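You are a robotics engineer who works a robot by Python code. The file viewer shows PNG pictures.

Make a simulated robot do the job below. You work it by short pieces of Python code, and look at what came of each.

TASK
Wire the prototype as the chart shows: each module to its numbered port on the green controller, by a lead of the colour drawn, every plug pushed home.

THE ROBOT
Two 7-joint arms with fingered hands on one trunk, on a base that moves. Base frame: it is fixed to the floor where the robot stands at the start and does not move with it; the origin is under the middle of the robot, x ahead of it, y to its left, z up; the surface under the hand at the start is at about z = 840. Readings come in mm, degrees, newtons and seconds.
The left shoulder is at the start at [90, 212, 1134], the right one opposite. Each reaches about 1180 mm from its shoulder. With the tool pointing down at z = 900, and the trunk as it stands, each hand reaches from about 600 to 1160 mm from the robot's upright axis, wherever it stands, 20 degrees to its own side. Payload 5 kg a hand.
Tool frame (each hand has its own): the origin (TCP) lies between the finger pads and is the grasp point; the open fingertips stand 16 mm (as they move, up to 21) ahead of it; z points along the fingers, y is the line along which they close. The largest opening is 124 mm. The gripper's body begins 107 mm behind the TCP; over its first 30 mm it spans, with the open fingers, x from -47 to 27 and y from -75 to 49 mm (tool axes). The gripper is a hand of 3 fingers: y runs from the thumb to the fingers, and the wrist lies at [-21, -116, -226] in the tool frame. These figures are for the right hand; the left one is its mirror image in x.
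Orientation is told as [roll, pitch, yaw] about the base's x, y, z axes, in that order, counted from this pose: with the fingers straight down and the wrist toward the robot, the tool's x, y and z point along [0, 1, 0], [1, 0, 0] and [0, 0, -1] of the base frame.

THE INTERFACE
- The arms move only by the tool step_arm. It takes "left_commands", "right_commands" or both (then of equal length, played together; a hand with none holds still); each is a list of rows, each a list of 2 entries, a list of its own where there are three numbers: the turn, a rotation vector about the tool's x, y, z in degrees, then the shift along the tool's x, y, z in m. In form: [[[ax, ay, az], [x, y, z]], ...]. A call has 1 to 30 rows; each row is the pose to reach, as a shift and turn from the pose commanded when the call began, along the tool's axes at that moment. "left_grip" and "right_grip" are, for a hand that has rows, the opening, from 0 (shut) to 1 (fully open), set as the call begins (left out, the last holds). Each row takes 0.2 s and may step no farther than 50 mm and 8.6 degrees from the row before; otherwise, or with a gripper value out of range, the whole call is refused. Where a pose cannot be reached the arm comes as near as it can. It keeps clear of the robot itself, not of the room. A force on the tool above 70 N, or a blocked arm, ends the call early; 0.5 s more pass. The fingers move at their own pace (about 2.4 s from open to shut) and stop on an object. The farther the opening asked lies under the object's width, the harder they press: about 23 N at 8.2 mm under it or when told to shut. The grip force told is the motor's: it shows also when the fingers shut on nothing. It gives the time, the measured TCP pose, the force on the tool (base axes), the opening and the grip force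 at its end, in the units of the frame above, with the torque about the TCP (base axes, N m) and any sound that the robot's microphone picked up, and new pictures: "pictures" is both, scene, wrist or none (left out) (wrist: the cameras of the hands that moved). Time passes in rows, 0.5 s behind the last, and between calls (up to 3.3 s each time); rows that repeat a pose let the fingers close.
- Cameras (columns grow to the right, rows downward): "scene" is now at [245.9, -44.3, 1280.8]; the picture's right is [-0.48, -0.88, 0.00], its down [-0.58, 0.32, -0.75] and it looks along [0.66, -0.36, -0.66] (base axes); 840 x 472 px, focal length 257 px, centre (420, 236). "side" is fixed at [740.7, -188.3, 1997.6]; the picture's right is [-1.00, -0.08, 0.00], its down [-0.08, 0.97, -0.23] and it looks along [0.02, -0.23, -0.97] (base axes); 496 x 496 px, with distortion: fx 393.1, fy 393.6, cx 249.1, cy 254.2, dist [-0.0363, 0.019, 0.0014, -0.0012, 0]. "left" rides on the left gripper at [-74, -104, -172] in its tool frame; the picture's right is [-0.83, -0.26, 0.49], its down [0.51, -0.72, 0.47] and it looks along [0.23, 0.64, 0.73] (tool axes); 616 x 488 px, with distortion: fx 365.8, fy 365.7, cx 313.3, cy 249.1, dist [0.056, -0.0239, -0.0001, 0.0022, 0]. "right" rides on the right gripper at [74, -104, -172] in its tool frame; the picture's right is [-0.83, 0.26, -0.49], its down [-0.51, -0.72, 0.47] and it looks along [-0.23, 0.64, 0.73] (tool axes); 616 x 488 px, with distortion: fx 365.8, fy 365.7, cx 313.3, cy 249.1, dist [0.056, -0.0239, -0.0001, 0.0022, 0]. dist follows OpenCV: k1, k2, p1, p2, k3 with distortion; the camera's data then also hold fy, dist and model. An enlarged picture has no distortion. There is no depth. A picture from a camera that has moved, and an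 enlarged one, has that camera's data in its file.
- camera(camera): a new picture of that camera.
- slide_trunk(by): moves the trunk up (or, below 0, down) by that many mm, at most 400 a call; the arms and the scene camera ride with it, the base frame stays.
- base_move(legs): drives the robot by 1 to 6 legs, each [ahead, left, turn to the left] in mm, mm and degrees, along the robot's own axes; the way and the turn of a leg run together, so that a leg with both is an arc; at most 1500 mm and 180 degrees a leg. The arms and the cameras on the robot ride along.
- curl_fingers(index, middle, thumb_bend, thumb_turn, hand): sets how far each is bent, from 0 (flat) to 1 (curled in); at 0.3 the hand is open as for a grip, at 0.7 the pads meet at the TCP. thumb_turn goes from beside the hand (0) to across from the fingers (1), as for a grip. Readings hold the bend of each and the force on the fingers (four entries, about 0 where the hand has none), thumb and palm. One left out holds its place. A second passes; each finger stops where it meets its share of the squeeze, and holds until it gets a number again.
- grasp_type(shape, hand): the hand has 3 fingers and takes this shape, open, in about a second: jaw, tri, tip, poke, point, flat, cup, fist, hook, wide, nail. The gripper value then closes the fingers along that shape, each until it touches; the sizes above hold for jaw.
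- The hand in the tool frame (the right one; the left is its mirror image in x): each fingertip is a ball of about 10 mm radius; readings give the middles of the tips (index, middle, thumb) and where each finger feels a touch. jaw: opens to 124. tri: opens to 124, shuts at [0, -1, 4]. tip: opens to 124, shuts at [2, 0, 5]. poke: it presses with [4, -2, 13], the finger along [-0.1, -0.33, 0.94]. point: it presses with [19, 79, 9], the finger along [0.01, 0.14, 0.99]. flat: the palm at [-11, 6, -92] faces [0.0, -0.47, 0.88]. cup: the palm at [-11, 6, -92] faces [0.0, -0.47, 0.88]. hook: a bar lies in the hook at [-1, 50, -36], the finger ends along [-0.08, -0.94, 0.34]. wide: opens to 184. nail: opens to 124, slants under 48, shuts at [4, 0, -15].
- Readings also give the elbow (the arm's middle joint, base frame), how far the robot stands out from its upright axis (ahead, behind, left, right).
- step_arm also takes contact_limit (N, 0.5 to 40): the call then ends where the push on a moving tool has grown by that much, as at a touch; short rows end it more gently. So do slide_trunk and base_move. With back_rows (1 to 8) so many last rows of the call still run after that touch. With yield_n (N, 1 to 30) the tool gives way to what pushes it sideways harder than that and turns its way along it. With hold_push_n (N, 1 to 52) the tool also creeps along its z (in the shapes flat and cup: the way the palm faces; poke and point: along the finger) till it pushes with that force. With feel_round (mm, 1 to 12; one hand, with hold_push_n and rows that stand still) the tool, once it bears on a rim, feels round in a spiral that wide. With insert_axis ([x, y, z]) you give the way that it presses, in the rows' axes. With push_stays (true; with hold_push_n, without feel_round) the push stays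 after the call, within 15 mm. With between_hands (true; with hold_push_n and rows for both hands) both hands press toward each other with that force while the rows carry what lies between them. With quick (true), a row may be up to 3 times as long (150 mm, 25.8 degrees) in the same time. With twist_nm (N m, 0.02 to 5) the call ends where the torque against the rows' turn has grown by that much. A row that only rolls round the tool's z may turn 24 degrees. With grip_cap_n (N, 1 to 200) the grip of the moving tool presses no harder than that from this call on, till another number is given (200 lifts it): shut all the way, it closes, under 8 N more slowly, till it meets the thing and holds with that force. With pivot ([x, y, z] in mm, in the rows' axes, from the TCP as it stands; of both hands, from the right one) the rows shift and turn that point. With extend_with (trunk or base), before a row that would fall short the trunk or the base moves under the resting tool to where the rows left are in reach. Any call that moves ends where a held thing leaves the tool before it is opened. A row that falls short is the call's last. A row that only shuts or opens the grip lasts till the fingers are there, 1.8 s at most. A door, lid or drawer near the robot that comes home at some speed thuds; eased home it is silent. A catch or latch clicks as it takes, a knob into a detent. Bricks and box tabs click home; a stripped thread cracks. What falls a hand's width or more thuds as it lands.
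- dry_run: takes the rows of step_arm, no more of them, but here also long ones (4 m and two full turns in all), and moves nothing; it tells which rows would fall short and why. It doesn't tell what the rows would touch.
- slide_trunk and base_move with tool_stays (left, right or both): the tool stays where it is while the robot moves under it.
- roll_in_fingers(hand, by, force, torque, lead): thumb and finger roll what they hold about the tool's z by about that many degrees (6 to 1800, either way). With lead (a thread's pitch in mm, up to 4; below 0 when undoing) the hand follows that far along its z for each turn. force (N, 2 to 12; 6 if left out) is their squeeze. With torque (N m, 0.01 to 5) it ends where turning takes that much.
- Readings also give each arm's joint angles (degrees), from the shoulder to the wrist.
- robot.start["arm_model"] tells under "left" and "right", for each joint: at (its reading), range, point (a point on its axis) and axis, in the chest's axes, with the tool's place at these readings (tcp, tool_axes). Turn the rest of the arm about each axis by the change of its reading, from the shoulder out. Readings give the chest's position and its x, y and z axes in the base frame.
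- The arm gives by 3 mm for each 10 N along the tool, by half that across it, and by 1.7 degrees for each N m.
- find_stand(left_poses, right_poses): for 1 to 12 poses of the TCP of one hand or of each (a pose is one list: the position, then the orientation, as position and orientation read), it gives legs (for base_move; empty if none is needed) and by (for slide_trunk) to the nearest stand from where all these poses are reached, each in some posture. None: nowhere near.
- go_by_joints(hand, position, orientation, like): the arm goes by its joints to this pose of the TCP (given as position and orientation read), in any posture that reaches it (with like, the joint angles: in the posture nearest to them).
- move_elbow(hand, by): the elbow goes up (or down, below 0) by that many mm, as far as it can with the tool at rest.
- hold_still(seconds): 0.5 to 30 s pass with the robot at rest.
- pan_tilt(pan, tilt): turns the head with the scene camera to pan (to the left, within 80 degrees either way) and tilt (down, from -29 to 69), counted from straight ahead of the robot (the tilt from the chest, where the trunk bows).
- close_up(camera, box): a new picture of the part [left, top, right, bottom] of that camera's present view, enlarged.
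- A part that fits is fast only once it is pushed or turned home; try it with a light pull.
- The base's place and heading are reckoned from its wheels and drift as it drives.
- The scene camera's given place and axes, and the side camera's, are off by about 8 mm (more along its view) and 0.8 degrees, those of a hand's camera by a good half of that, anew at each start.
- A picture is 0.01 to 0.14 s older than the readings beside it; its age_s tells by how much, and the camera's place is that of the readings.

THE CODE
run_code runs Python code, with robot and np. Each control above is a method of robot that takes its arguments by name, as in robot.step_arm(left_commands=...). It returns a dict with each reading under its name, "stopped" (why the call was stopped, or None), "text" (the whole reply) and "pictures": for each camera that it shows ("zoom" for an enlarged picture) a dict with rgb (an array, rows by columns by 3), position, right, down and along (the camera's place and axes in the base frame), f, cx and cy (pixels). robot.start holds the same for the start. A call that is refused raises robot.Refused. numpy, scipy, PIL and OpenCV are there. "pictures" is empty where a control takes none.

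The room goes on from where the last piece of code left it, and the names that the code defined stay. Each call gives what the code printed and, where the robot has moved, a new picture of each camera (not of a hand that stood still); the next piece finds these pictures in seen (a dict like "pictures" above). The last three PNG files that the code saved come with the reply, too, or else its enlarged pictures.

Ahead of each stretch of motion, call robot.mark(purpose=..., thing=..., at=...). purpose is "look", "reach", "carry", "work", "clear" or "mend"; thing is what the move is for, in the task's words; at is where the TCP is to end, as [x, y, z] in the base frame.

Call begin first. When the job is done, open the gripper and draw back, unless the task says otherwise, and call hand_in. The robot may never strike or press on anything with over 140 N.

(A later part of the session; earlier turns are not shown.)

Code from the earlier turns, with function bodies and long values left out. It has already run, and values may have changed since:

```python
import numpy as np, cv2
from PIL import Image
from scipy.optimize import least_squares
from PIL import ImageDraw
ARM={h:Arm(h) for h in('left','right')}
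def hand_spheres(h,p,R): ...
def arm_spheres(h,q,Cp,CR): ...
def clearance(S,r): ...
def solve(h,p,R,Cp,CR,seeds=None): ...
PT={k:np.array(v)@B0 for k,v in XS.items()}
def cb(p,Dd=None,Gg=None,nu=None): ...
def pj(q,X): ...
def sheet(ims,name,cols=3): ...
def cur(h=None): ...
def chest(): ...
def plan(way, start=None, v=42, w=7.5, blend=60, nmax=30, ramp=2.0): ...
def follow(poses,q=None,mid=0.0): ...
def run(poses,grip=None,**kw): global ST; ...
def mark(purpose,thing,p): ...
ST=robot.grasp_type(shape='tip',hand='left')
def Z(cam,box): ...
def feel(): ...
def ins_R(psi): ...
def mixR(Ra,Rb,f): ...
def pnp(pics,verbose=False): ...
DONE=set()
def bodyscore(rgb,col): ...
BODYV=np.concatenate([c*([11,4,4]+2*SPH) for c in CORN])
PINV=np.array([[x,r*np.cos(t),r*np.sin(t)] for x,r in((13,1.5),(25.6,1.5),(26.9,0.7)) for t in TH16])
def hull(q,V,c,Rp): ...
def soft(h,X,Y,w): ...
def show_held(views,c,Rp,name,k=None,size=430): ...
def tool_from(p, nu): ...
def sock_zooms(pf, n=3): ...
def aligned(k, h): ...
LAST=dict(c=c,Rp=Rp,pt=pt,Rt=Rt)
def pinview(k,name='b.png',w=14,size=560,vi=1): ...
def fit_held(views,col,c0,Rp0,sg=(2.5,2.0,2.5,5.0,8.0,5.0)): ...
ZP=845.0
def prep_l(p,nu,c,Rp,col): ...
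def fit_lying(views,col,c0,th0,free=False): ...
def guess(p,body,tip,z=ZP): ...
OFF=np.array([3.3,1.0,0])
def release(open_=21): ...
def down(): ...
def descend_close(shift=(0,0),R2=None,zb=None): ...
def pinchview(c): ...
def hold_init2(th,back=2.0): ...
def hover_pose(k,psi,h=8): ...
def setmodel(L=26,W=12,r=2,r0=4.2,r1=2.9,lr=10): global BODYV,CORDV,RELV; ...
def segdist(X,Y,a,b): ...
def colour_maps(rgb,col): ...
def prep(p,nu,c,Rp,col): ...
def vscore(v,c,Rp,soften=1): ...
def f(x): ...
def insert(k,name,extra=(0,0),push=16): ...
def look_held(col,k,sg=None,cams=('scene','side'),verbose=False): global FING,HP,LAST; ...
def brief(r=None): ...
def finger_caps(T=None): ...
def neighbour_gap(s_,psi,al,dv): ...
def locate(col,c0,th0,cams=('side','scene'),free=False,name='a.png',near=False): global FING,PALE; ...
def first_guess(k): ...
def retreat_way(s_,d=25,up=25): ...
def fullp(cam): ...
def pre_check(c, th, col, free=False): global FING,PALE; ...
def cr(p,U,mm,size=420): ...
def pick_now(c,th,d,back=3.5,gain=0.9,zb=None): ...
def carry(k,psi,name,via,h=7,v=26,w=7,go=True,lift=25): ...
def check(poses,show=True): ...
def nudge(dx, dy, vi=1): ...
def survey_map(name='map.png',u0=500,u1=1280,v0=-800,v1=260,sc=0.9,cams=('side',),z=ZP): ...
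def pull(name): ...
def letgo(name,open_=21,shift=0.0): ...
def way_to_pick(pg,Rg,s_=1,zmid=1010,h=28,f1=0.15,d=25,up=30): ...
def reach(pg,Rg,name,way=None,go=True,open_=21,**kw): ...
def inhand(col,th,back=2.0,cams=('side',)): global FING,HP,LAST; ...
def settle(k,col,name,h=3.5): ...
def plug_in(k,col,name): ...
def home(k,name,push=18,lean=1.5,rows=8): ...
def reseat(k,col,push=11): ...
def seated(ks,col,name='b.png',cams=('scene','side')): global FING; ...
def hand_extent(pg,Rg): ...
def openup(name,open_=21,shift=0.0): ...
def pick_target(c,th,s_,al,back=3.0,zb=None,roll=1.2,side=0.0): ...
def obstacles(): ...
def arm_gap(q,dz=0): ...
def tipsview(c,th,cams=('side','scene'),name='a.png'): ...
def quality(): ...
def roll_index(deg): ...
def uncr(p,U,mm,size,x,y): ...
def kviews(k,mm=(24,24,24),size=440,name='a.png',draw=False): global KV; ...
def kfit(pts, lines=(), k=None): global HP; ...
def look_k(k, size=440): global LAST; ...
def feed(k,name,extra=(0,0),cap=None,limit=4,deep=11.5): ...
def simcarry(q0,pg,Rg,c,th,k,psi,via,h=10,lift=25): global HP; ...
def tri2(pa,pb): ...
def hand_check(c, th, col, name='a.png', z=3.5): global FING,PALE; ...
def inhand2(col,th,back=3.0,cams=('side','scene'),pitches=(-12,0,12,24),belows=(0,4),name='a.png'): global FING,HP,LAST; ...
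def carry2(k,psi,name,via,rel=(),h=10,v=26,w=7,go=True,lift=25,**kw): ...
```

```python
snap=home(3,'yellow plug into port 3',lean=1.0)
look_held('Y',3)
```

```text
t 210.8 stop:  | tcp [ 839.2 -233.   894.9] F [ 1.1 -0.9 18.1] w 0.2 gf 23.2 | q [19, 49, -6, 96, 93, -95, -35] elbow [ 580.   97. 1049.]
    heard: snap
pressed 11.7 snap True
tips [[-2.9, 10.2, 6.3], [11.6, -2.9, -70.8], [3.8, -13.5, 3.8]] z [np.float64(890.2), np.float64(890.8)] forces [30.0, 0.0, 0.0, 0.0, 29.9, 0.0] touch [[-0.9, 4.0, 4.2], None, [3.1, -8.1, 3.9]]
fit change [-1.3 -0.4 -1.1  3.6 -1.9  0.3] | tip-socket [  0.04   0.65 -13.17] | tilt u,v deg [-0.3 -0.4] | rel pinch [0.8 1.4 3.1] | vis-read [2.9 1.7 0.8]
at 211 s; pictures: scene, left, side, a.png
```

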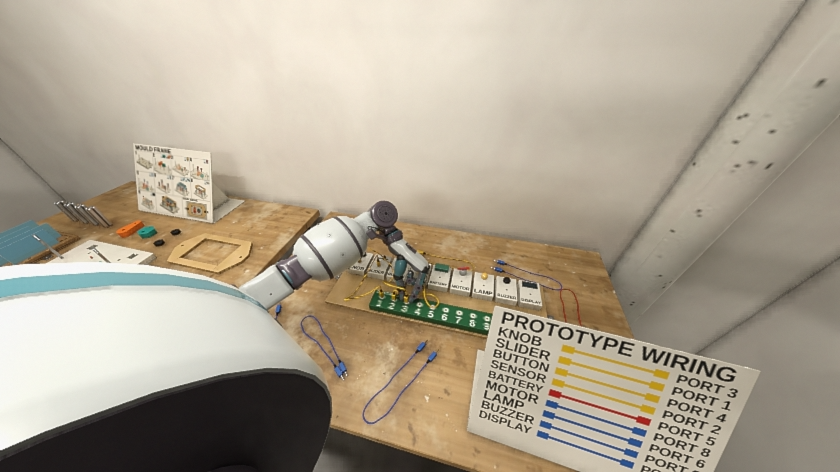

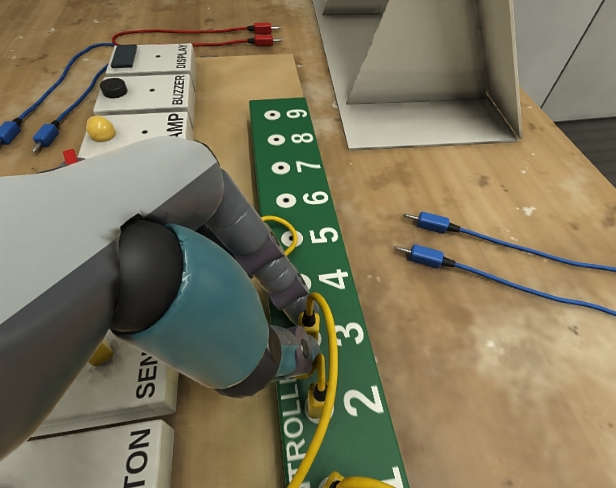

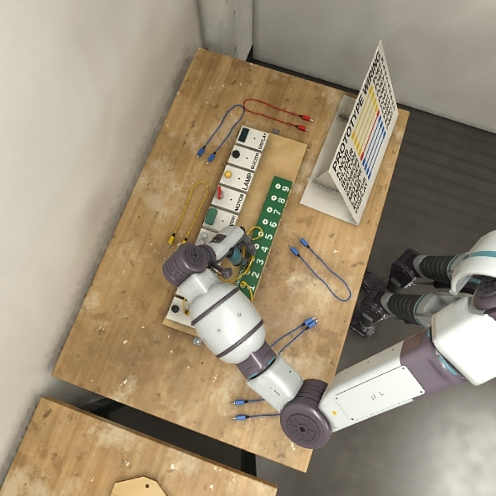

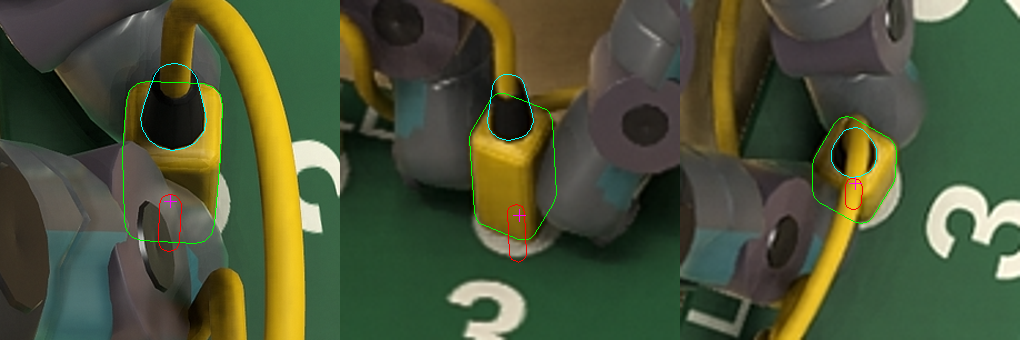

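```python
DONE.add(3)
c,th=locate('Y',np.array([1088.3,-211.7,ZP]),88);Yc1=(c,th)
Cp,CR=chest()
for al in(57,53):
  for sk in(10,15,18,22,26):
    pg,Rg=pick_target(c,th+sk,1,al)
    o=solve('left',pg,Rg,Cp,CR)
    S,r=hand_spheres('left',pg+OFF,Rg)
    g=[np.hypot(max(0,s[0]-1016),max(0,s[2]-877))-rr for s,rr in zip(S,r)]
    mot=min(np.linalg.norm(s-np.array([994.5,-383,895]))-rr-20 for s,rr in zip(S,r))
    print(al,sk,'module gap',np.round(min(g)),'motor',round(mot),'cam',(pg+Rg@[-74,-104,-172]).round(),[(round(a[0]),np.round(a[2]).tolist(),np.degrees(a[1]).round().astype(int).tolist(),a[3].round().tolist(),arm_gap(a[1])[0]) for a in o[:2]])
```

```text
plug at [1088.3 -211.4  845.6] th 86.3 change [-0.   0.3  0.6 -1.7  1.8 -1.9]
57 10 module gap -21.0 motor -8 cam [1003. -414.  880.] [(24, [157.0, -39.0, 135.0], [35, 16, -14, 78, -46, -91, 16], [611.0, -172.0, 955.0], 23), (24, [157.0, -39.0, 135.0], [35, 16, -14, 78, -46, -91, 16], [611.0, -172.0, 955.0], 23)]
57 15 module gap -15.0 motor 5 cam [1021. -420.  880.] [(21, [152.0, -39.0, 132.0], [37, 15, -13, 75, -48, -94, 18], [622.0, -190.0, 961.0], 17), (20, [155.0, -39.0, 132.0], [37, 16, -14, 75, -47, -95, 18], [625.0, -184.0, 963.0], 17)]
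57 18 module gap -4.0 motor 15 cam [1032. -423.  880.] [(19, [150.0, -39.0, 130.0], [39, 14, -12, 72, -49, -96, 19], [629.0, -200.0, 966.0], 15), (19, [152.0, -39.0, 130.0], [39, 14, -13, 72, -48, -96, 19], [631.0, -196.0, 967.0], 15)]
57 22 module gap 11.0 motor 28 cam [1047. -426.  880.] [(17, [147.0, 16.0, 125.0], [40, 13, -11, 69, -51, -98, 21], [638.0, -213.0, 973.0], 14), (17, [148.0, 16.0, 125.0], [41, 13, -12, 69, -50, -98, 21], [639.0, -212.0, 973.0], 14)]
57 26 module gap 26.0 motor 37 cam [1062. -428.  880.] [(15, [139.0, 18.0, 120.0], [42, 12, -10, 66, -52, -100, 23], [648.0, -226.0, 981.0], 10), (15, [140.0, 18.0, 120.0], [42, 12, -10, 66, -52, -100, 23], [648.0, -226.0, 981.0], 10)]
53 10 module gap -8.0 motor -14 cam [1004. -411.  893.] [(24, [160.0, -26.0, 135.0], [34, 16, -12, 80, -43, -91, 16], [608.0, -168.0, 953.0], 33), (24, [162.0, -26.0, 135.0], [34, 17, -13, 80, -43, -91, 17], [610.0, -165.0, 955.0], 33)]
53 15 module gap -6.0 motor 1 cam [1021. -418.  893.] [(21, [154.0, -26.0, 133.0], [36, 15, -11, 77, -46, -94, 18], [618.0, -186.0, 959.0], 27), (21, [158.0, -26.0, 133.0], [37, 16, -13, 77, -44, -94, 19], [622.0, -179.0, 961.0], 28)]
53 18 module gap 1.0 motor 11 cam [1032. -421.  893.] [(20, [152.0, -26.0, 131.0], [38, 14, -11, 75, -47, -95, 20], [625.0, -196.0, 963.0], 25), (19, [155.0, -26.0, 131.0], [38, 15, -12, 75, -46, -96, 20], [627.0, -191.0, 965.0], 25)]
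53 22 module gap 14.0 motor 24 cam [1047. -424.  893.] [(18, [150.0, 22.0, 126.0], [40, 13, -10, 72, -48, -97, 21], [634.0, -209.0, 969.0], 24), (18, [151.0, 22.0, 126.0], [40, 13, -10, 72, -48, -97, 22], [635.0, -207.0, 970.0], 24)]
53 26 module gap 27.0 motor 38 cam [1062. -426.  893.] [(16, [143.0, 22.0, 122.0], [41, 12, -9, 68, -50, -99, 23], [643.0, -222.0, 976.0], 20), (16, [143.0, 22.0, 122.0], [41, 12, -9, 68, -50, -99, 23], [643.0, -221.0, 977.0], 20)]
at 211 s; pictures: a.png
```

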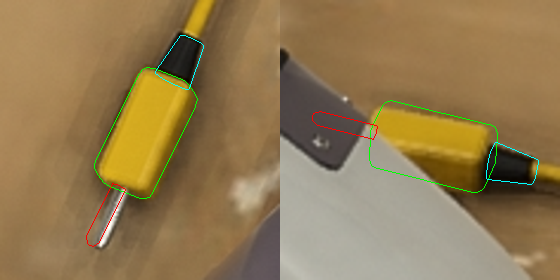

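```python
def selfmotion(p,R,q0,steps=40):
    Cp,CR=chest();A=ARM['left'];out=[]
    for sgn in(1,-1):
        q=q0.copy()
        for i in range(steps):
            q2=q.copy();q2[2]+=sgn*np.radians(6);q2,ok=A.ik(CR.T@(p-Cp),CR.T@R,q2,it=40,mid=0.0)
            if not ok or np.abs(q2-q).max()<1e-3:break
            q=q2;S,r,P=arm_spheres('left',q,Cp,CR);out.append((P[3][2],q.copy(),P[3],np.degrees(np.minimum(q-A.lim[:,0],A.lim[:,1]-q).min()),arm_gap(q)[0],clearance(S,r)[0]))
    out.sort(key=lambda o:o[1][2]);return out
c,th=Yc1[0],87.5
pg,Rg=pick_target(c,th+20,1,56,back=3.3)
o=solve('left',pg,Rg,Cp,CR)
for a in selfmotion(pg,Rg,o[0][1])[::5]: print(np.degrees(a[1]).round(),a[2].round(),round(a[3]),a[4],round(a[5]))
p,R=cur();w0=retreat_way(1,30,25)
way=[w0,(np.array([930,-225,1040.]),mixR(R,Rg,0.2)),(pg+[-10,0,130],mixR(R,Rg,0.92)),(pg+[0,0,55],Rg),(pg+[0,0,26],Rg)]
ps=plan(way,v=32,w=7.5,blend=50,ramp=3);r=check(ps);print([arm_gap(o[4])[0] for o in follow(ps)]);print(r['text'])
```

```text
[  84.   37. -111.   70.   37. -103.   71.] [ 815. -117. 1235.] 12 37 220
[  77.   38.  -97.   70.   27. -107.   65.] [ 799. -100. 1195.] 8 37 220
[  69.   38.  -83.   70.   16. -109.   59.] [ 779.  -91. 1155.] 6 34 218
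[  62.   37.  -69.   70.    5. -110.   52.] [ 758.  -91. 1116.] 5 30 214
[  55.   34.  -56.   70.   -6. -110.   45.] [ 734.  -99. 1079.] 5 26 210
[  49.   30.  -44.   70.  -17. -109.   38.] [ 710. -115. 1045.] 6 23 203
[  45.   25.  -33.   70.  -28. -106.   32.] [ 684. -139. 1014.] 9 20 190
[  42.   19.  -22.   70.  -39. -102.   26.] [ 659. -171.  989.] 13 18 171
[ 40.  12.  -9.  70. -52. -96.  20.] [ 631. -219.  968.] 19 17 142
[ 39.   5.   1.  70. -62. -90.  16.] [ 611. -264.  960.] 25 18 104
[ 40.  -2.  12.  70. -72. -83.  13.] [ 595. -313.  962.] 21 19 63
[ 42.  -9.  23.  70. -82. -76.  11.] [ 585. -363.  973.] 14 22 20
[ 46. -15.  34.  70. -92. -68.  10.] [ 581. -411.  995.] 8 26 -16
[  50.  -21.   46.   70. -103.  -60.   11.] [ 583. -453. 1025.] 2 30 -39
[  52.  -22.   49.   70. -105.  -59.   12.] [ 584. -463. 1033.] 1 31 -41
[  52.  -22.   51.   70. -107.  -58.   12.] [ 585. -468. 1038.] 1 32 -42
24 rows; model ok True margin 0 arm clr(chart,table,wall) [204.  64. 208.] hand clr [221.  13. 126.] end q [  63.   38.  -70.   73.    6. -112.   51.] elbow [ 763.  -82. 1130.]
dry: every row is in reach
[106, 116, 136, 165, 196, 226, 251, 257, 256, 252, 246, 237, 227, 215, 202, 190, 179, 168, 180, 144, 104, 74, 59, 55]
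every row is in reach
left fingertips at the last pose, as now bent (base frame): [[1005.0, -501.0, 869.0], [991.0, -557.0, 923.0], [981.0, -500.0, 875.0]]
at 211 s; pictures: scene, side
```

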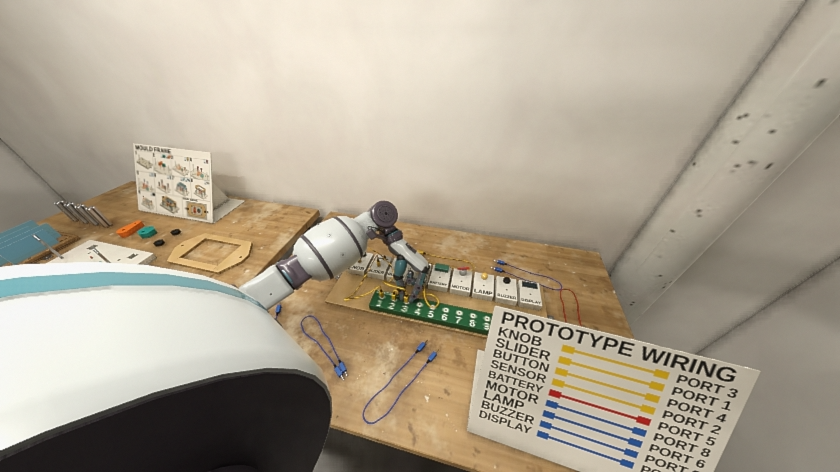

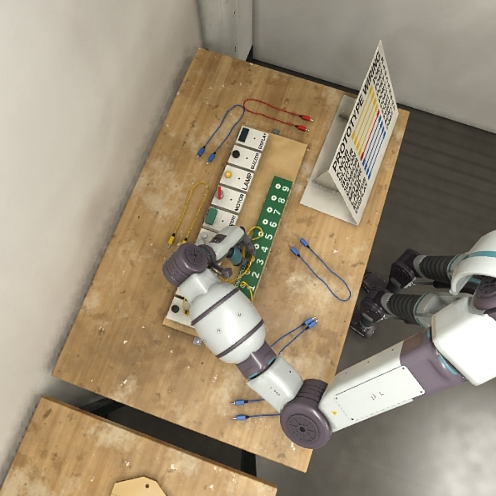

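```python
openup('yellow plug in port 3',open_=17)
c,th=Yc1[0].copy(),87.5;c[2]=ZP;Yc1=(c,th)
pg,Rg=pick_target(c,th+20,1,56.5,back=2.6)
p,R=cur();w0=retreat_way(1,30,25)
way=[w0,(np.array([930,-225,1040.]),mixR(R,Rg,0.2)),(pg+[-10,0,130],mixR(R,Rg,0.92)),(pg+[0,0,55],Rg),(pg+[0,0,26],Rg)]
ps=plan(way,v=32,w=7.5,blend=50,ramp=3);r=check(ps)
if 'every row is in reach' in r['text']:
    mark('reach','yellow lead for BUTTON',pg);run(ps[:4]) if False else None
    run(ps,grip=None)
print(arm_gap(np.radians(ST['left_joint angles'])))
d=tipsview(c,th,name='b.png');d=hand_check(c,th,'Y')
```

```text
t 212.1 stop:  | tcp [ 837.8 -231.9  894.8] F [ 2.3 -1.7  2.9] w 21.1 gf 0.1 | q [19, 49, -6, 96, 93, -95, -35] elbow [ 578.   97. 1052.]
24 rows; model ok True margin 1 arm clr(chart,table,wall) [204.  63. 208.] hand clr [221.  13. 126.] end q [  67.   39.  -78.   73.   12. -112.   55.] elbow [ 777.  -82. 1153.]
dry: every row is in reach
t 217.5 stop:  | tcp [1089.3 -216.8  880.7] F [ 0.6 -0.4  1.1] w 19.7 gf 0.0 | q [62, 38, -68, 73, 4, -112, 50] elbow [ 762.  -85. 1123.]
(55, array([1000., -388., 1029.]), array([ 994., -383.,  895.]))
by reading (along, across, up) [-2.1 -2.9 32.2]
pinch from plug centre (along, across, up) [-3.  -3.5 31. ] | view shift [1.5 3.2 1.8] | by reading [-2.1 -2.9 32.2]
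at 217 s; pictures: scene, left, side, b.png, a.png
```

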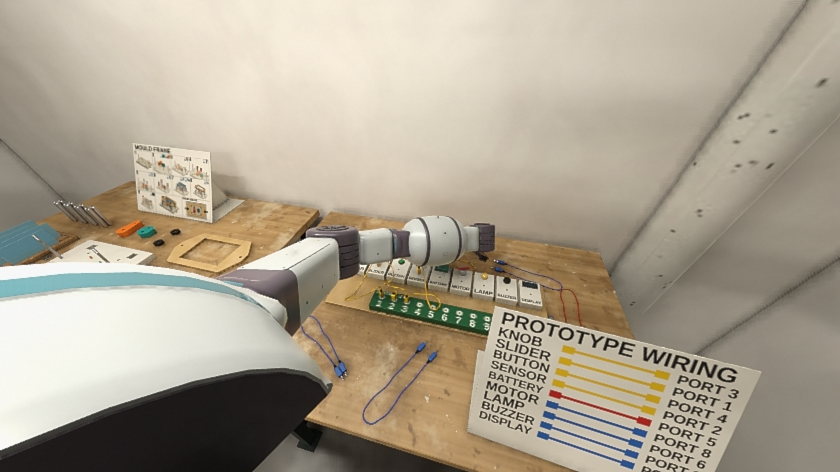

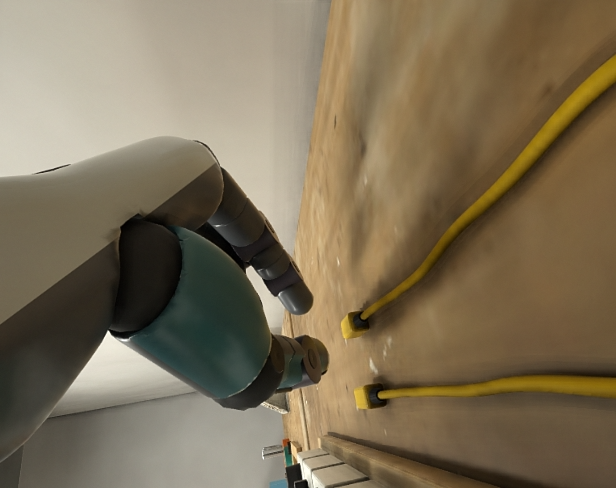

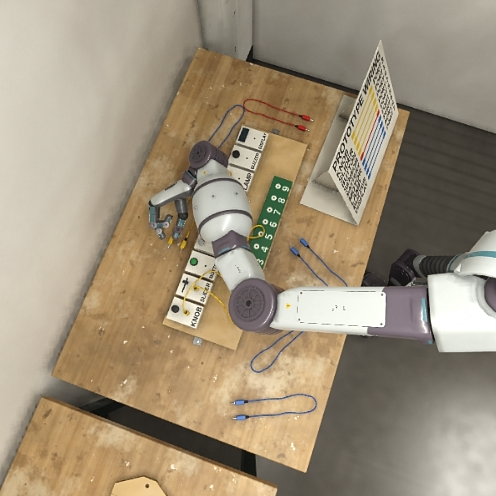

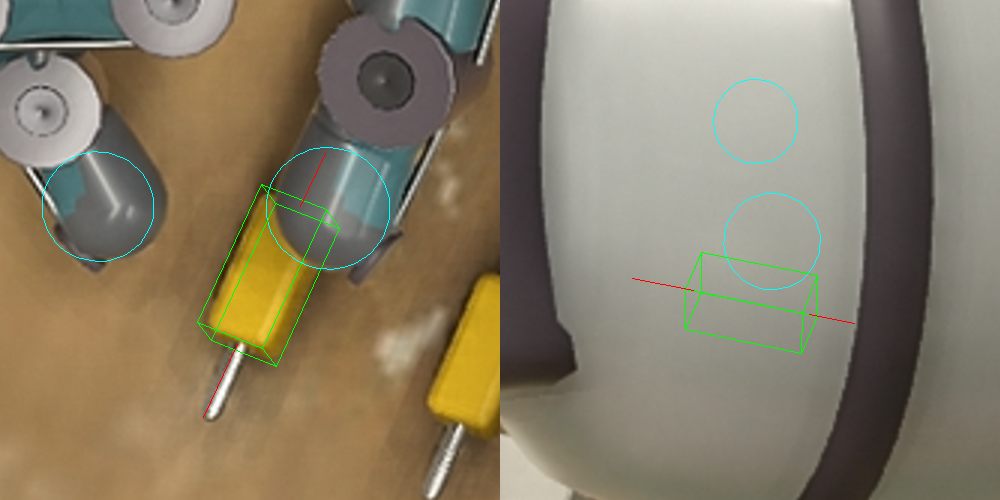

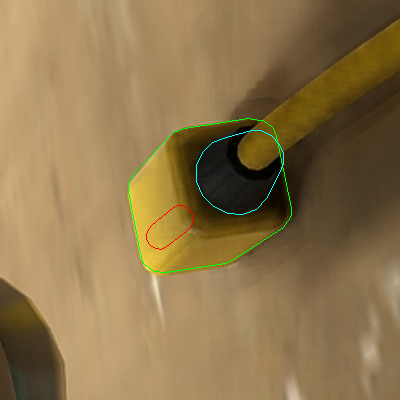

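```python
d=np.array([-2.5,-2.9,32])
ok=pick_now(c,th,d,back=2.6);quality()
inhand2('Y',th+12,cams=('side',),name='b.png')
```

```text
t 220.5 stop: stopped in row 13 (left hand): the force on the tool changed by as much as  | tcp [1085.8 -215.5  852.8] F [-0.3  0.3  2. ] w 15.1 gf 8.3 | q [60, 37, -68, 71, 4, -111, 51] elbow [ 754.  -89. 1112.]
tips [[-3.6, 14.5, 5.5], [12.6, -5.4, -61.9], [0.2, -13.9, 3.4]] z [np.float64(847.6), np.float64(850.2)] forces [5.0, 0.0, 0.0, 0.0, 3.6, 0.1] touch [[-2.9, 10.4, 8.8], None, [-1.6, -6.5, 2.3]]
t 221.7 stop:  | tcp [1084.6 -214.7  855. ] F [ 0.7 -0.2  1.9] w 12.9 gf 22.8 | q [60, 37, -68, 71, 4, -111, 51] elbow [ 757.  -88. 1112.]
tips [[-2.7, 14.8, 3.8], [11.9, -3.4, -71.6], [0.2, -12.3, 1.9]] z [np.float64(851.6), np.float64(853.3)] forces [19.2, 0.0, 0.0, 0.0, 17.7, 0.1] touch [[-1.8, 8.0, 4.9], None, [-0.4, -4.7, 1.7]]
held True
touches below the pinch line [ 0.7 -0.6] pinch height 852.5
[(285, -14), (285, -13), (285, -14), (285, -14), (283, -14), (277, -5), (273, -6), (255, -9)]
centre [1088.2 -211.8  845.1] index [ 1.4 11.3 -9.4] thumb [ -5.8 -14.6  -4.6] roll -10.1 pitch -13.8 pin to tool z 22.7
at 222 s; pictures: scene, left, side, a.png, b.png
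```

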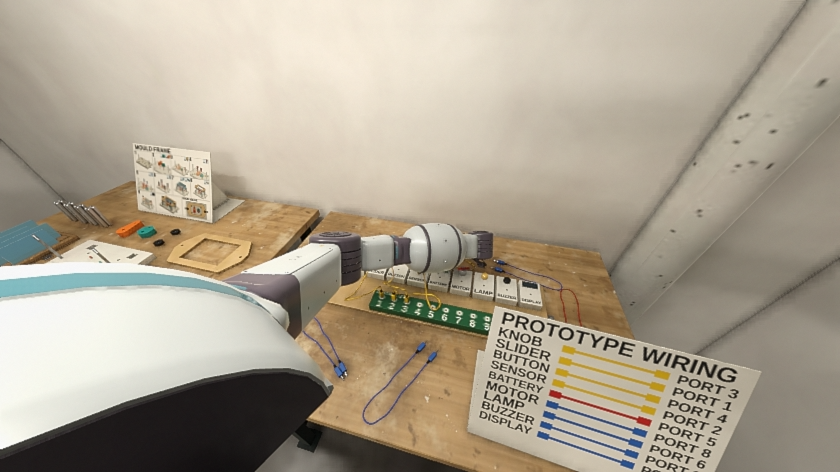

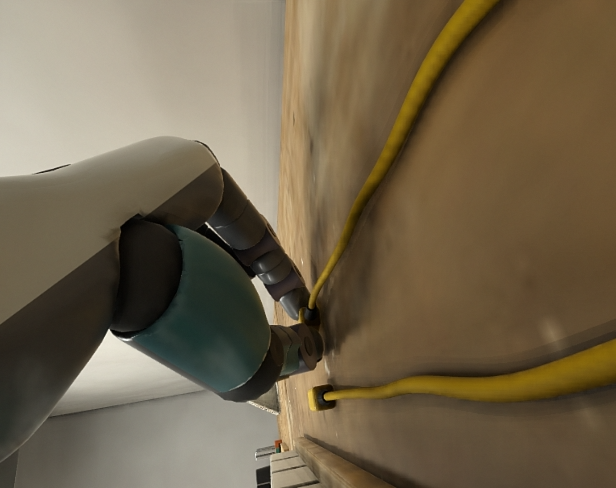

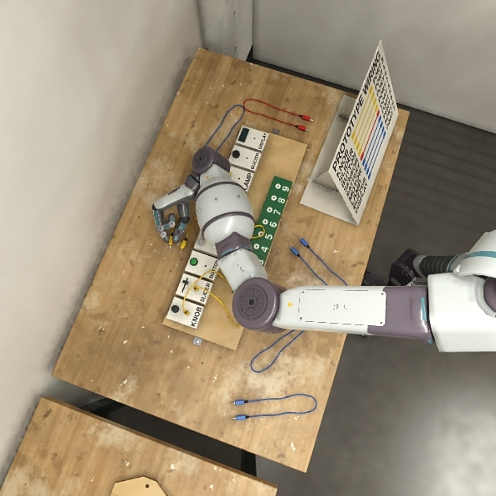

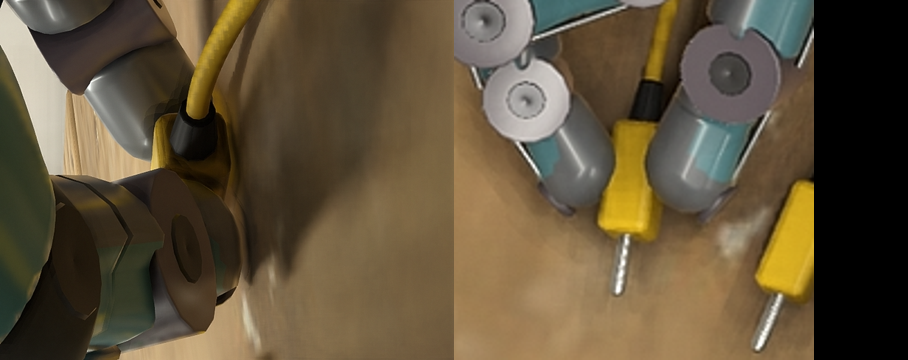

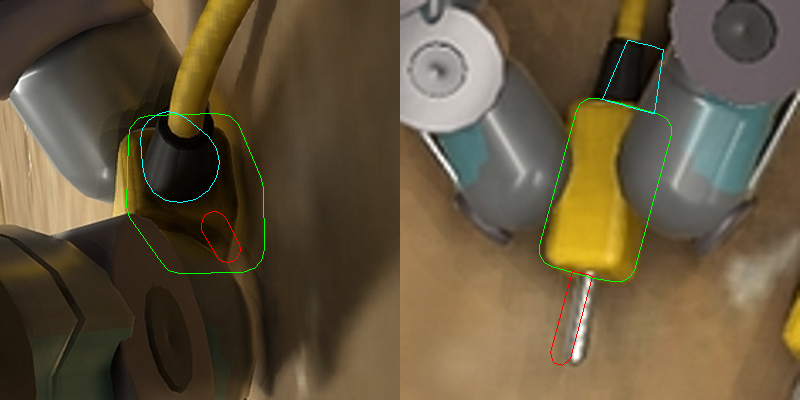

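```python
HP=hold_init2(th+20,2.6)
p,R=cur();pi,Ri=hover_pose('button',-55,10)
top=np.array([1175,-430,1265.])
way=[(p+[3,0,45],R),(np.array([1120,-270,1040.]),mixR(R,Ri,0.35)),(top,mixR(R,Ri,0.9))]
ps=plan(way,v=28,w=7,blend=60,ramp=3);r=check(ps)
o=follow(ps);ps2=plan([(np.array([1090,-310,1060.]),Ri),(pi+[0,0,35],Ri),(pi,Ri)],start=ps[-1]);o2=follow(ps2,q=o[-1][4]);print([round(a[1]) for a in o+o2],np.degrees(o2[-1][4]).round())
```

```text
21 rows; model ok True margin 2 arm clr(chart,table,wall) [214.  42.  54.] hand clr [267.  25.  29.] end q [ 81.  35. -28.  62.  73. -91.   4.] elbow [ 823. -115. 1259.]
dry: every row is in reach
[4, 3, 2, 3, 5, 8, 10, 13, 15, 17, 19, 20, 21, 22, 23, 24, 24, 24, 24, 24, 24, 24, 25, 26, 28, 30, 31, 32, 34, 35, 37, 38, 39, 41, 41, 42] [ 12.  55.   4.  88.  99. -73. -22.]
at 222 s; pictures: scene, side
```

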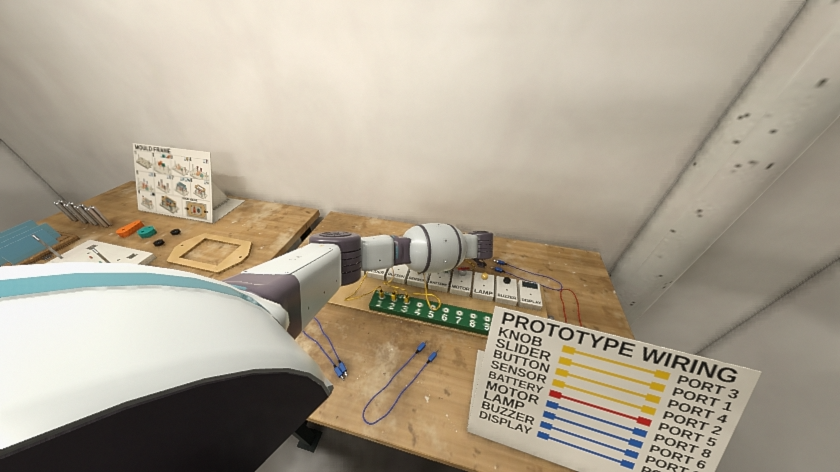

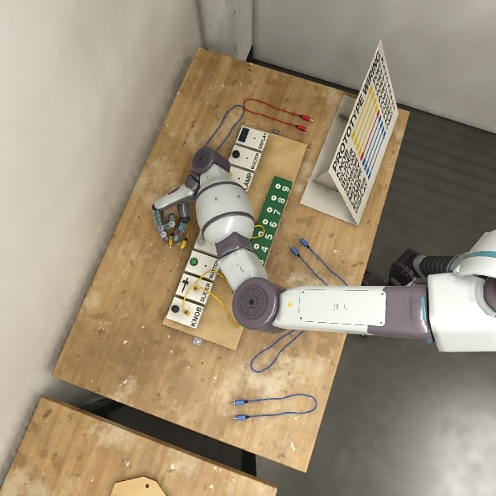

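```python
top=np.array([1175,-430,1290.])
way=[(p+[3,0,45],R),(np.array([1120,-270,1040.]),mixR(R,Ri,0.25)),(top,mixR(R,Ri,0.6))]
ps=plan(way,v=28,w=7,blend=60,ramp=3);r=check(ps);o=follow(ps)
if 'every row is in reach' in r['text'] and min(a[3][2] for a in o)>40 and min(a[2][2] for a in o)>40:
    mark('carry','yellow BUTTON lead, lifted clear of the modules',top);run(ps);feel()
    a=Z('scene',[330,110,590,310]);Image.fromarray(a['rgb']).save('b.png');b=Z('side',[60,90,260,290]);Image.fromarray(b['rgb']).save('c.png');CA,CB=a,b
```

```text
21 rows; model ok True margin 2 arm clr(chart,table,wall) [214.  42. 114.] hand clr [269.  25.  37.] end q [  88.   32.  -38.   69.   47. -102.   18.] elbow [ 835. -150. 1298.]
dry: every row is in reach
at 222 s; pictures: scene, side
```

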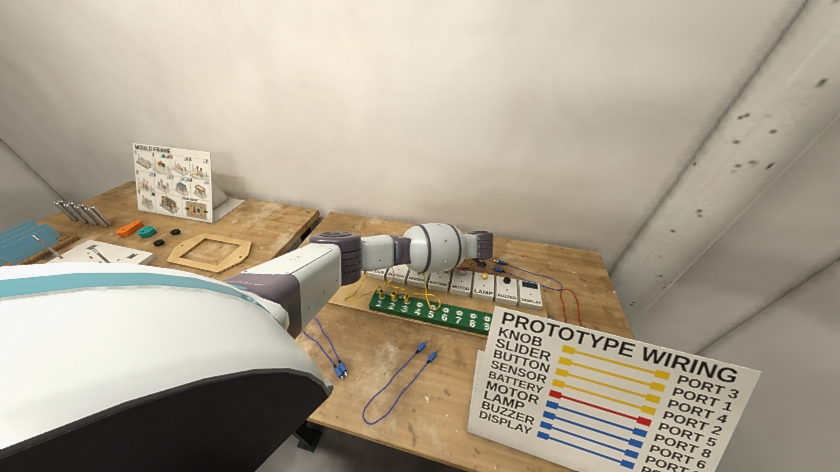

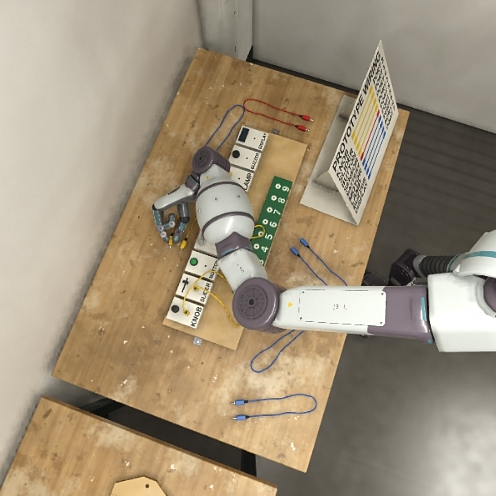

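```python
top=np.array([1160,-430,1290.])
way=[(p+[3,0,45],R),(np.array([1115,-270,1040.]),mixR(R,Ri,0.25)),(top,mixR(R,Ri,0.6))]
ps=plan(way,v=28,w=7,blend=60,ramp=3);r=check(ps);o=follow(ps)
if 'every row is in reach' in r['text'] and min(a[3][2] for a in o)>40 and min(a[2][2] for a in o)>40:
    mark('carry','yellow BUTTON lead, lifted clear of the modules',top);run(ps);feel()
    a=Z('scene',[330,110,590,310]);Image.fromarray(a['rgb']).save('b.png');b=Z('side',[60,90,260,290]);Image.fromarray(b['rgb']).save('c.png');CA,CB=a,b
```

```text
21 rows; model ok True margin 2 arm clr(chart,table,wall) [214.  42. 129.] hand clr [267.  25.  52.] end q [  87.   33.  -38.   72.   47. -104.   20.] elbow [ 833. -142. 1291.]
dry: every row is in reach
t 226.4 stop:  | tcp [1160.3 -429.8 1287.6] F [ 0.2 -0.2  0.2] w 10.9 gf 10.5 | q [87, 33, -38, 73, 47, -103, 20] elbow [ 831. -139. 1288.]
tips [[-3.3, 13.3, 4.7], [11.9, -2.1, -72.5], [0.0, -13.8, 3.5]] z [np.float64(1280.2), np.float64(1287.0)] forces [7.5, 0.0, 0.0, 0.1, 7.5, 0.0] touch [[-2.2, 5.7, 5.7], None, [-0.8, -6.0, 2.3]]
at 227 s; pictures: scene, left, side, b.png, c.png
```

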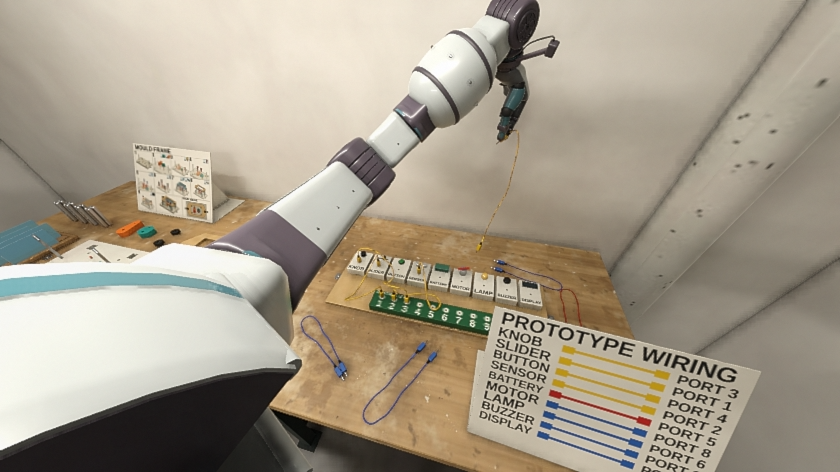

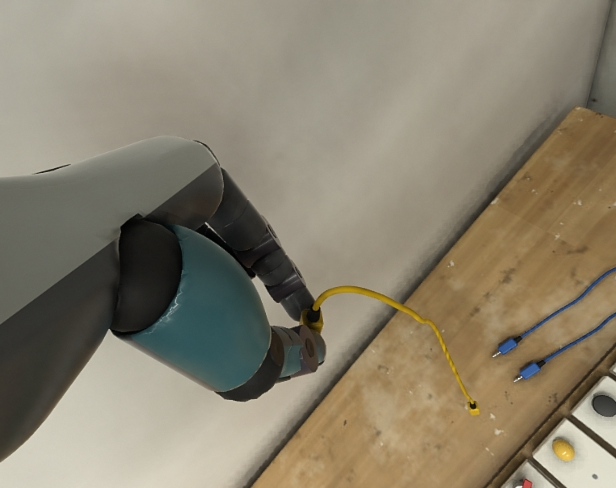

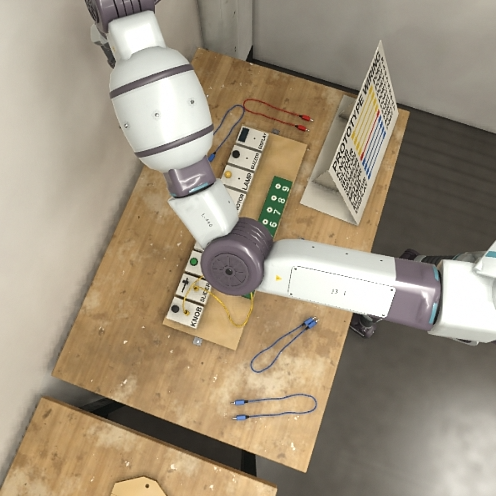

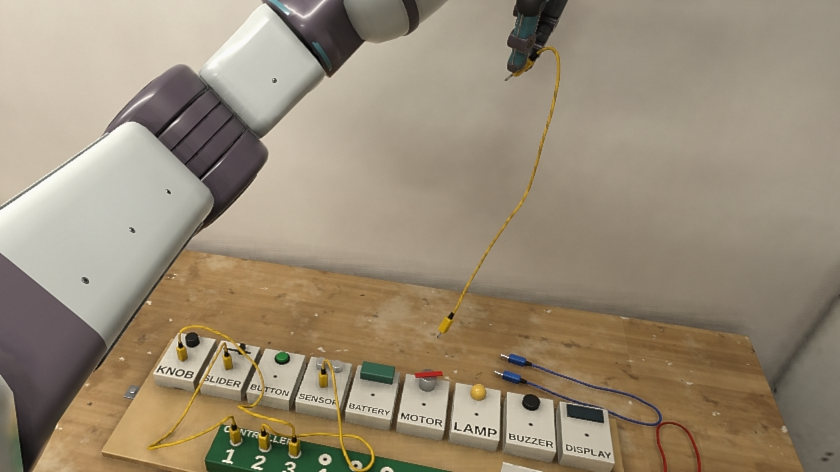

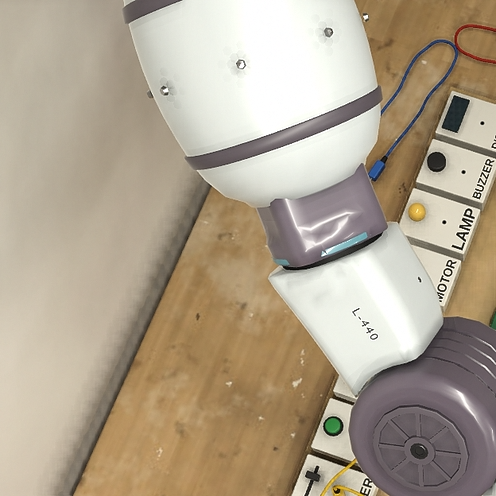

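```python
a=Z('scene',[450,225,510,265]);b=Z('left',[435,375,510,434])
sheet([Image.fromarray(a['rgb']).resize((700,int(700*a['rgb'].shape[0]/a['rgb'].shape[1]))),Image.fromarray(b['rgb'])],'a.png',2);CA,CB=a,b;print(a['rgb'].shape,b['rgb'].shape)
```

```text
(472, 840, 3) (488, 616, 3)
at 231 s; pictures: a.png
```

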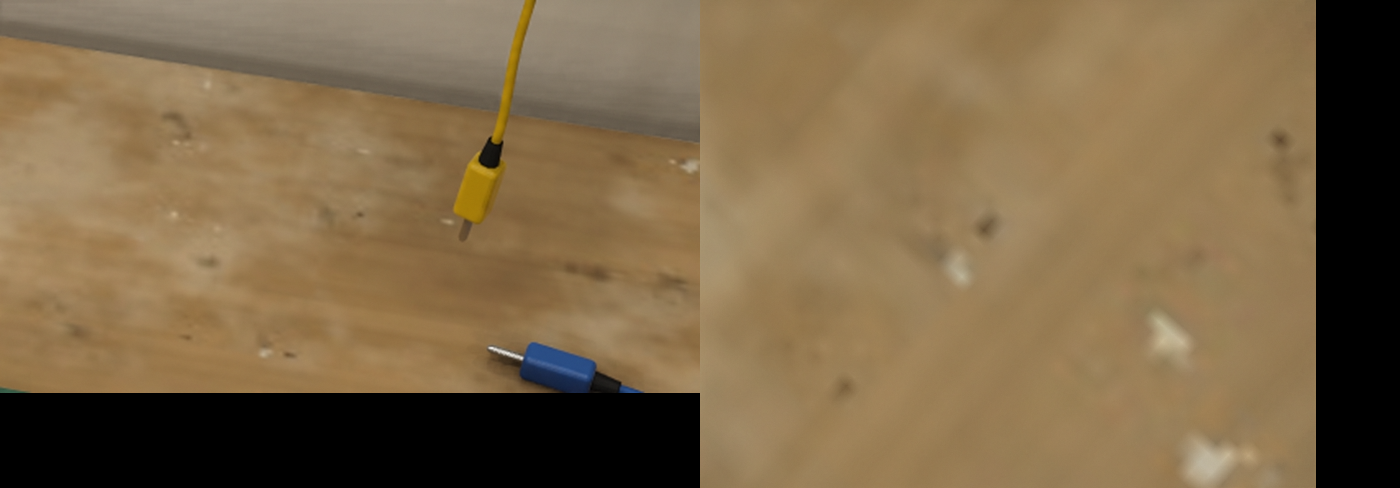

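```python
b=Z('left',[330,270,560,452]);a=Z('scene',[450,225,510,265])
sheet([Image.fromarray(a['rgb']),Image.fromarray(b['rgb'])],'a.png',2);CA,CB=a,b
```

```text
at 232 s; pictures: a.png
```

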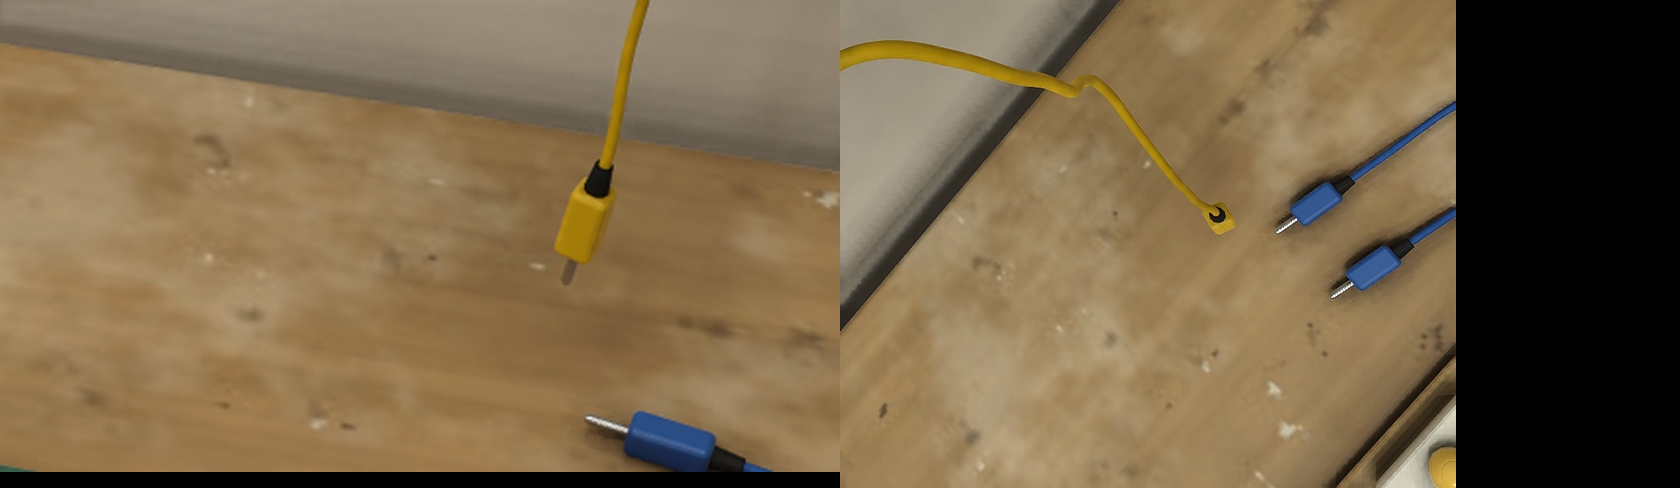

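```python
qa,qb=cb(CA),cb(CB)
X,res=tri2(np.array([598,190.]),np.array([378,217.]));print('rear of body',X,res)
t=least_squares(lambda T:np.r_[pj(qa,T)[0][0]-[566,283],np.linalg.norm(T-X)-39.8,0.3*(pj(qb,T)[0][0]-[381,222])],X-[0,0,40]).x;print('tip',t.round(0))
```

```text
rear of body [1129. -477.  925.] [-1.5 -0.5  1.9 -1.8]
tip [1130. -475.  885.]
at 232 s; pictures: none, as the robot has not moved
```

```python
p,R=cur();HP0=HP;pi,Ri=hover_pose('button',-55,12)
way=[(np.array([1178,-402,1250.]),R),(np.array([1120,-340,1190.]),mixR(R,Ri,0.15)),(np.array([1020,-240,1075.]),mixR(R,Ri,0.8)),(pi+[0,0,45],Ri),(pi,Ri)]
ps=plan(way,v=20,w=6,blend=40,ramp=4);r=check(ps);o=follow(ps)
if 'every row is in reach' in r['text'] and min(a[3][2] for a in o)>28:
    mark('carry','yellow lead to the BUTTON socket',pi);run(ps);feel()
    look_held('Y','button');pinview('button',size=420)
```

```text
30 rows; model ok True margin 12 arm clr(chart,table,wall) [281. 124. 117.] hand clr [374.  35.  39.] end q [ 13.  53.   5.  88.  97. -75. -21.] elbow [ 559.  138. 1082.]
dry: every row is in reach
t 238.5 stop:  | tcp [ 958.5 -161.   922.2] F [-0.3  0.2 -0.3] w 9.3 gf 10.0 | q [13, 53, 6, 88, 96, -76, -21] elbow [ 561.  138. 1077.]
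tips [[-3.3, 13.3, 4.7], [11.9, -2.1, -72.5], [-1.3, -15.1, 3.3]] z [np.float64(920.0), np.float64(920.3)] forces [7.5, 0.0, 0.0, 0.1, 7.6, 0.0] touch [[-2.6, 5.8, 5.0], None, [-2.0, -6.3, 2.8]]
fit change [ 1.8 -1.3  1.7 -1.8  3.3  4.4] | tip-socket [-0.07 -1.32 12.43] | tilt u,v deg [ 5.  -1.4] | rel pinch [4.  2.7 4.3] | vis-read [ 0.8  0.3 -0.1]
px per mm 15.479444775695171
at 239 s; pictures: scene, left, side, a.png, b.png
```

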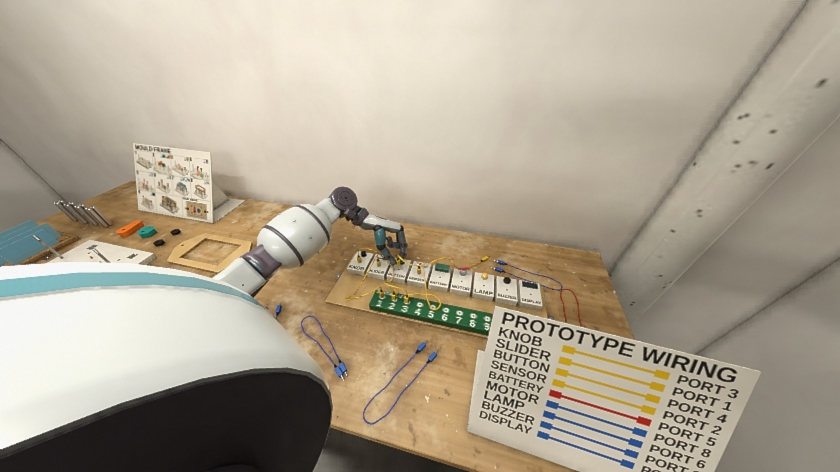

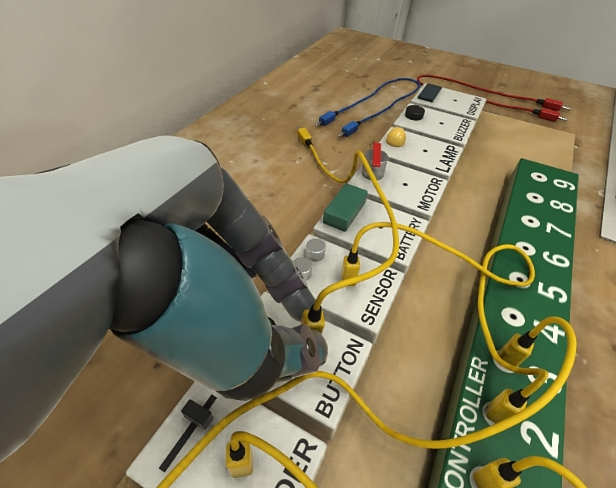

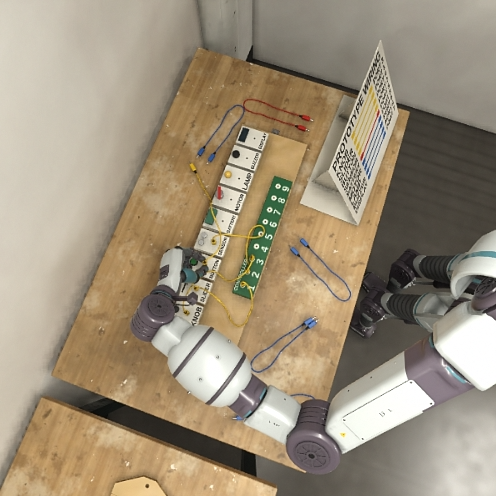

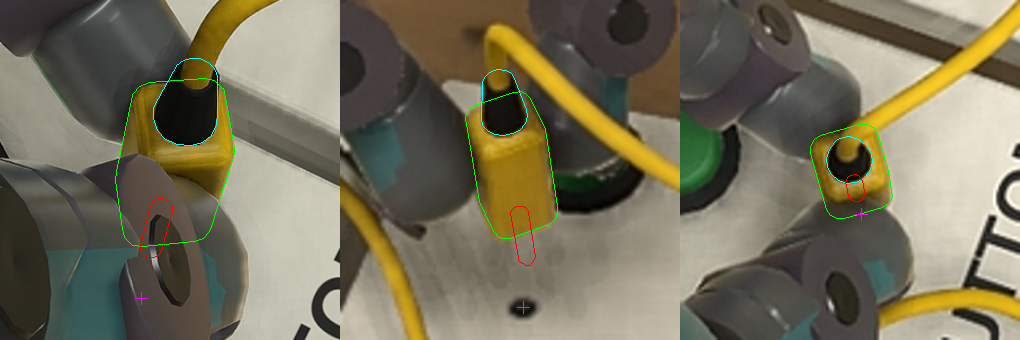

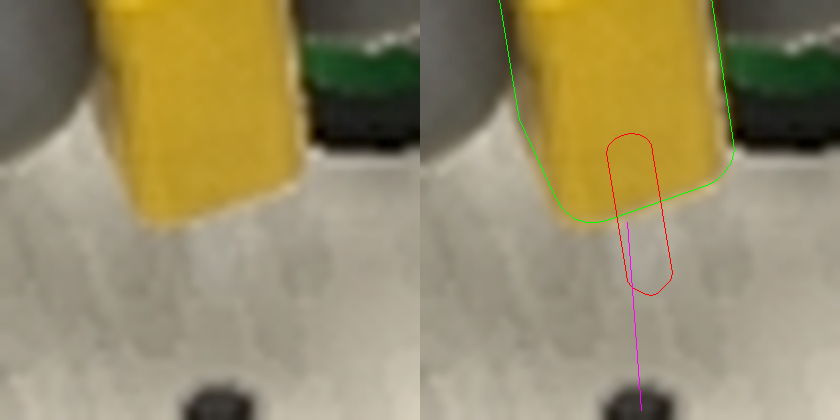

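```python
def pinview(k,name='b.png',w=14,size=420,vi=1):
    p,nu=LAST['views'][vi];q=cb(p,nu=nu);c,Rp=LAST['c'],LAST['Rp'];P,z=pj(q,c+20*Rp[:,0]);u,v=P[0];w=int(w*q['f']/z[0]);sc=size/2/w
    im=Image.fromarray(p['rgb']).crop((int(u)-w,int(v)-w,int(u)+w,int(v)+w)).resize((size,size),Image.LANCZOS);A=np.array(im).astype(float)
    im=Image.fromarray(np.clip((A/255.)**0.8*290,0,255).astype(np.uint8));im2=im.copy()
    B=cv2.GaussianBlur((A[...,2]+8)/(A[...,0]+8),(0,0),size/140);lo,hi=np.percentile(B[size//2:],[12,99.3]);im3=Image.fromarray((np.clip((B-lo)/(hi-lo+1e-6),0,1)*255).astype(np.uint8)).convert('RGB')
    f=lambda P:[((x-int(u)+w+0.5)*sc,(y-int(v)+w+0.5)*sc) for x,y in P]
    for I in(im2,im3):
        d=ImageDraw.Draw(I)
        for Vv,cl in((BODYV,(0,255,0)),(PINV,(255,0,0))):
            h=hull(q,Vv,c,Rp);d.line(f(np.r_[h,h[:1]]),fill=cl)
        d.line(f(pj(q,[PT[k],PT[k]+[0,0,18]])[0]),fill=(255,0,255))
    sheet([im,im2,im3],name,3);print('px per mm',round(sc*q['f']/z[0],1))
def settle(k,col,name,h=3.5):
    pa,Ra=aligned(k,h);mark('carry',name,pa)
    run(plan([(pa,Ra)],v=4,w=3.5));look_held(col,k);pinview(k)
nudge(-0.6,0.2)
settle('button','Y','yellow lead to the BUTTON socket',h=3.5)
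```

```text
tip moved by [-0.25  0.56  0.  ] tilt [ 4.8 -0.8]
t 239.8 stop:  | tcp [ 961.4 -162.6  911.8] F [ 0.   0.3 -0.3] w 9.3 gf 10.6 | q [16, 53, 3, 84, 97, -79, -19] elbow [ 573.  124. 1077.]
fit change [ 0.3  0.  -0.1 -0.2  0.7 -0.5] | tip-socket [ 1.32 -0.86  2.95] | tilt u,v deg [0.8 0.1] | rel pinch [4.2 2.7 4.2] | vis-read [1.6 1.5 0.9]
px per mm 15.3
at 240 s; pictures: scene, left, side, a.png, b.png
```

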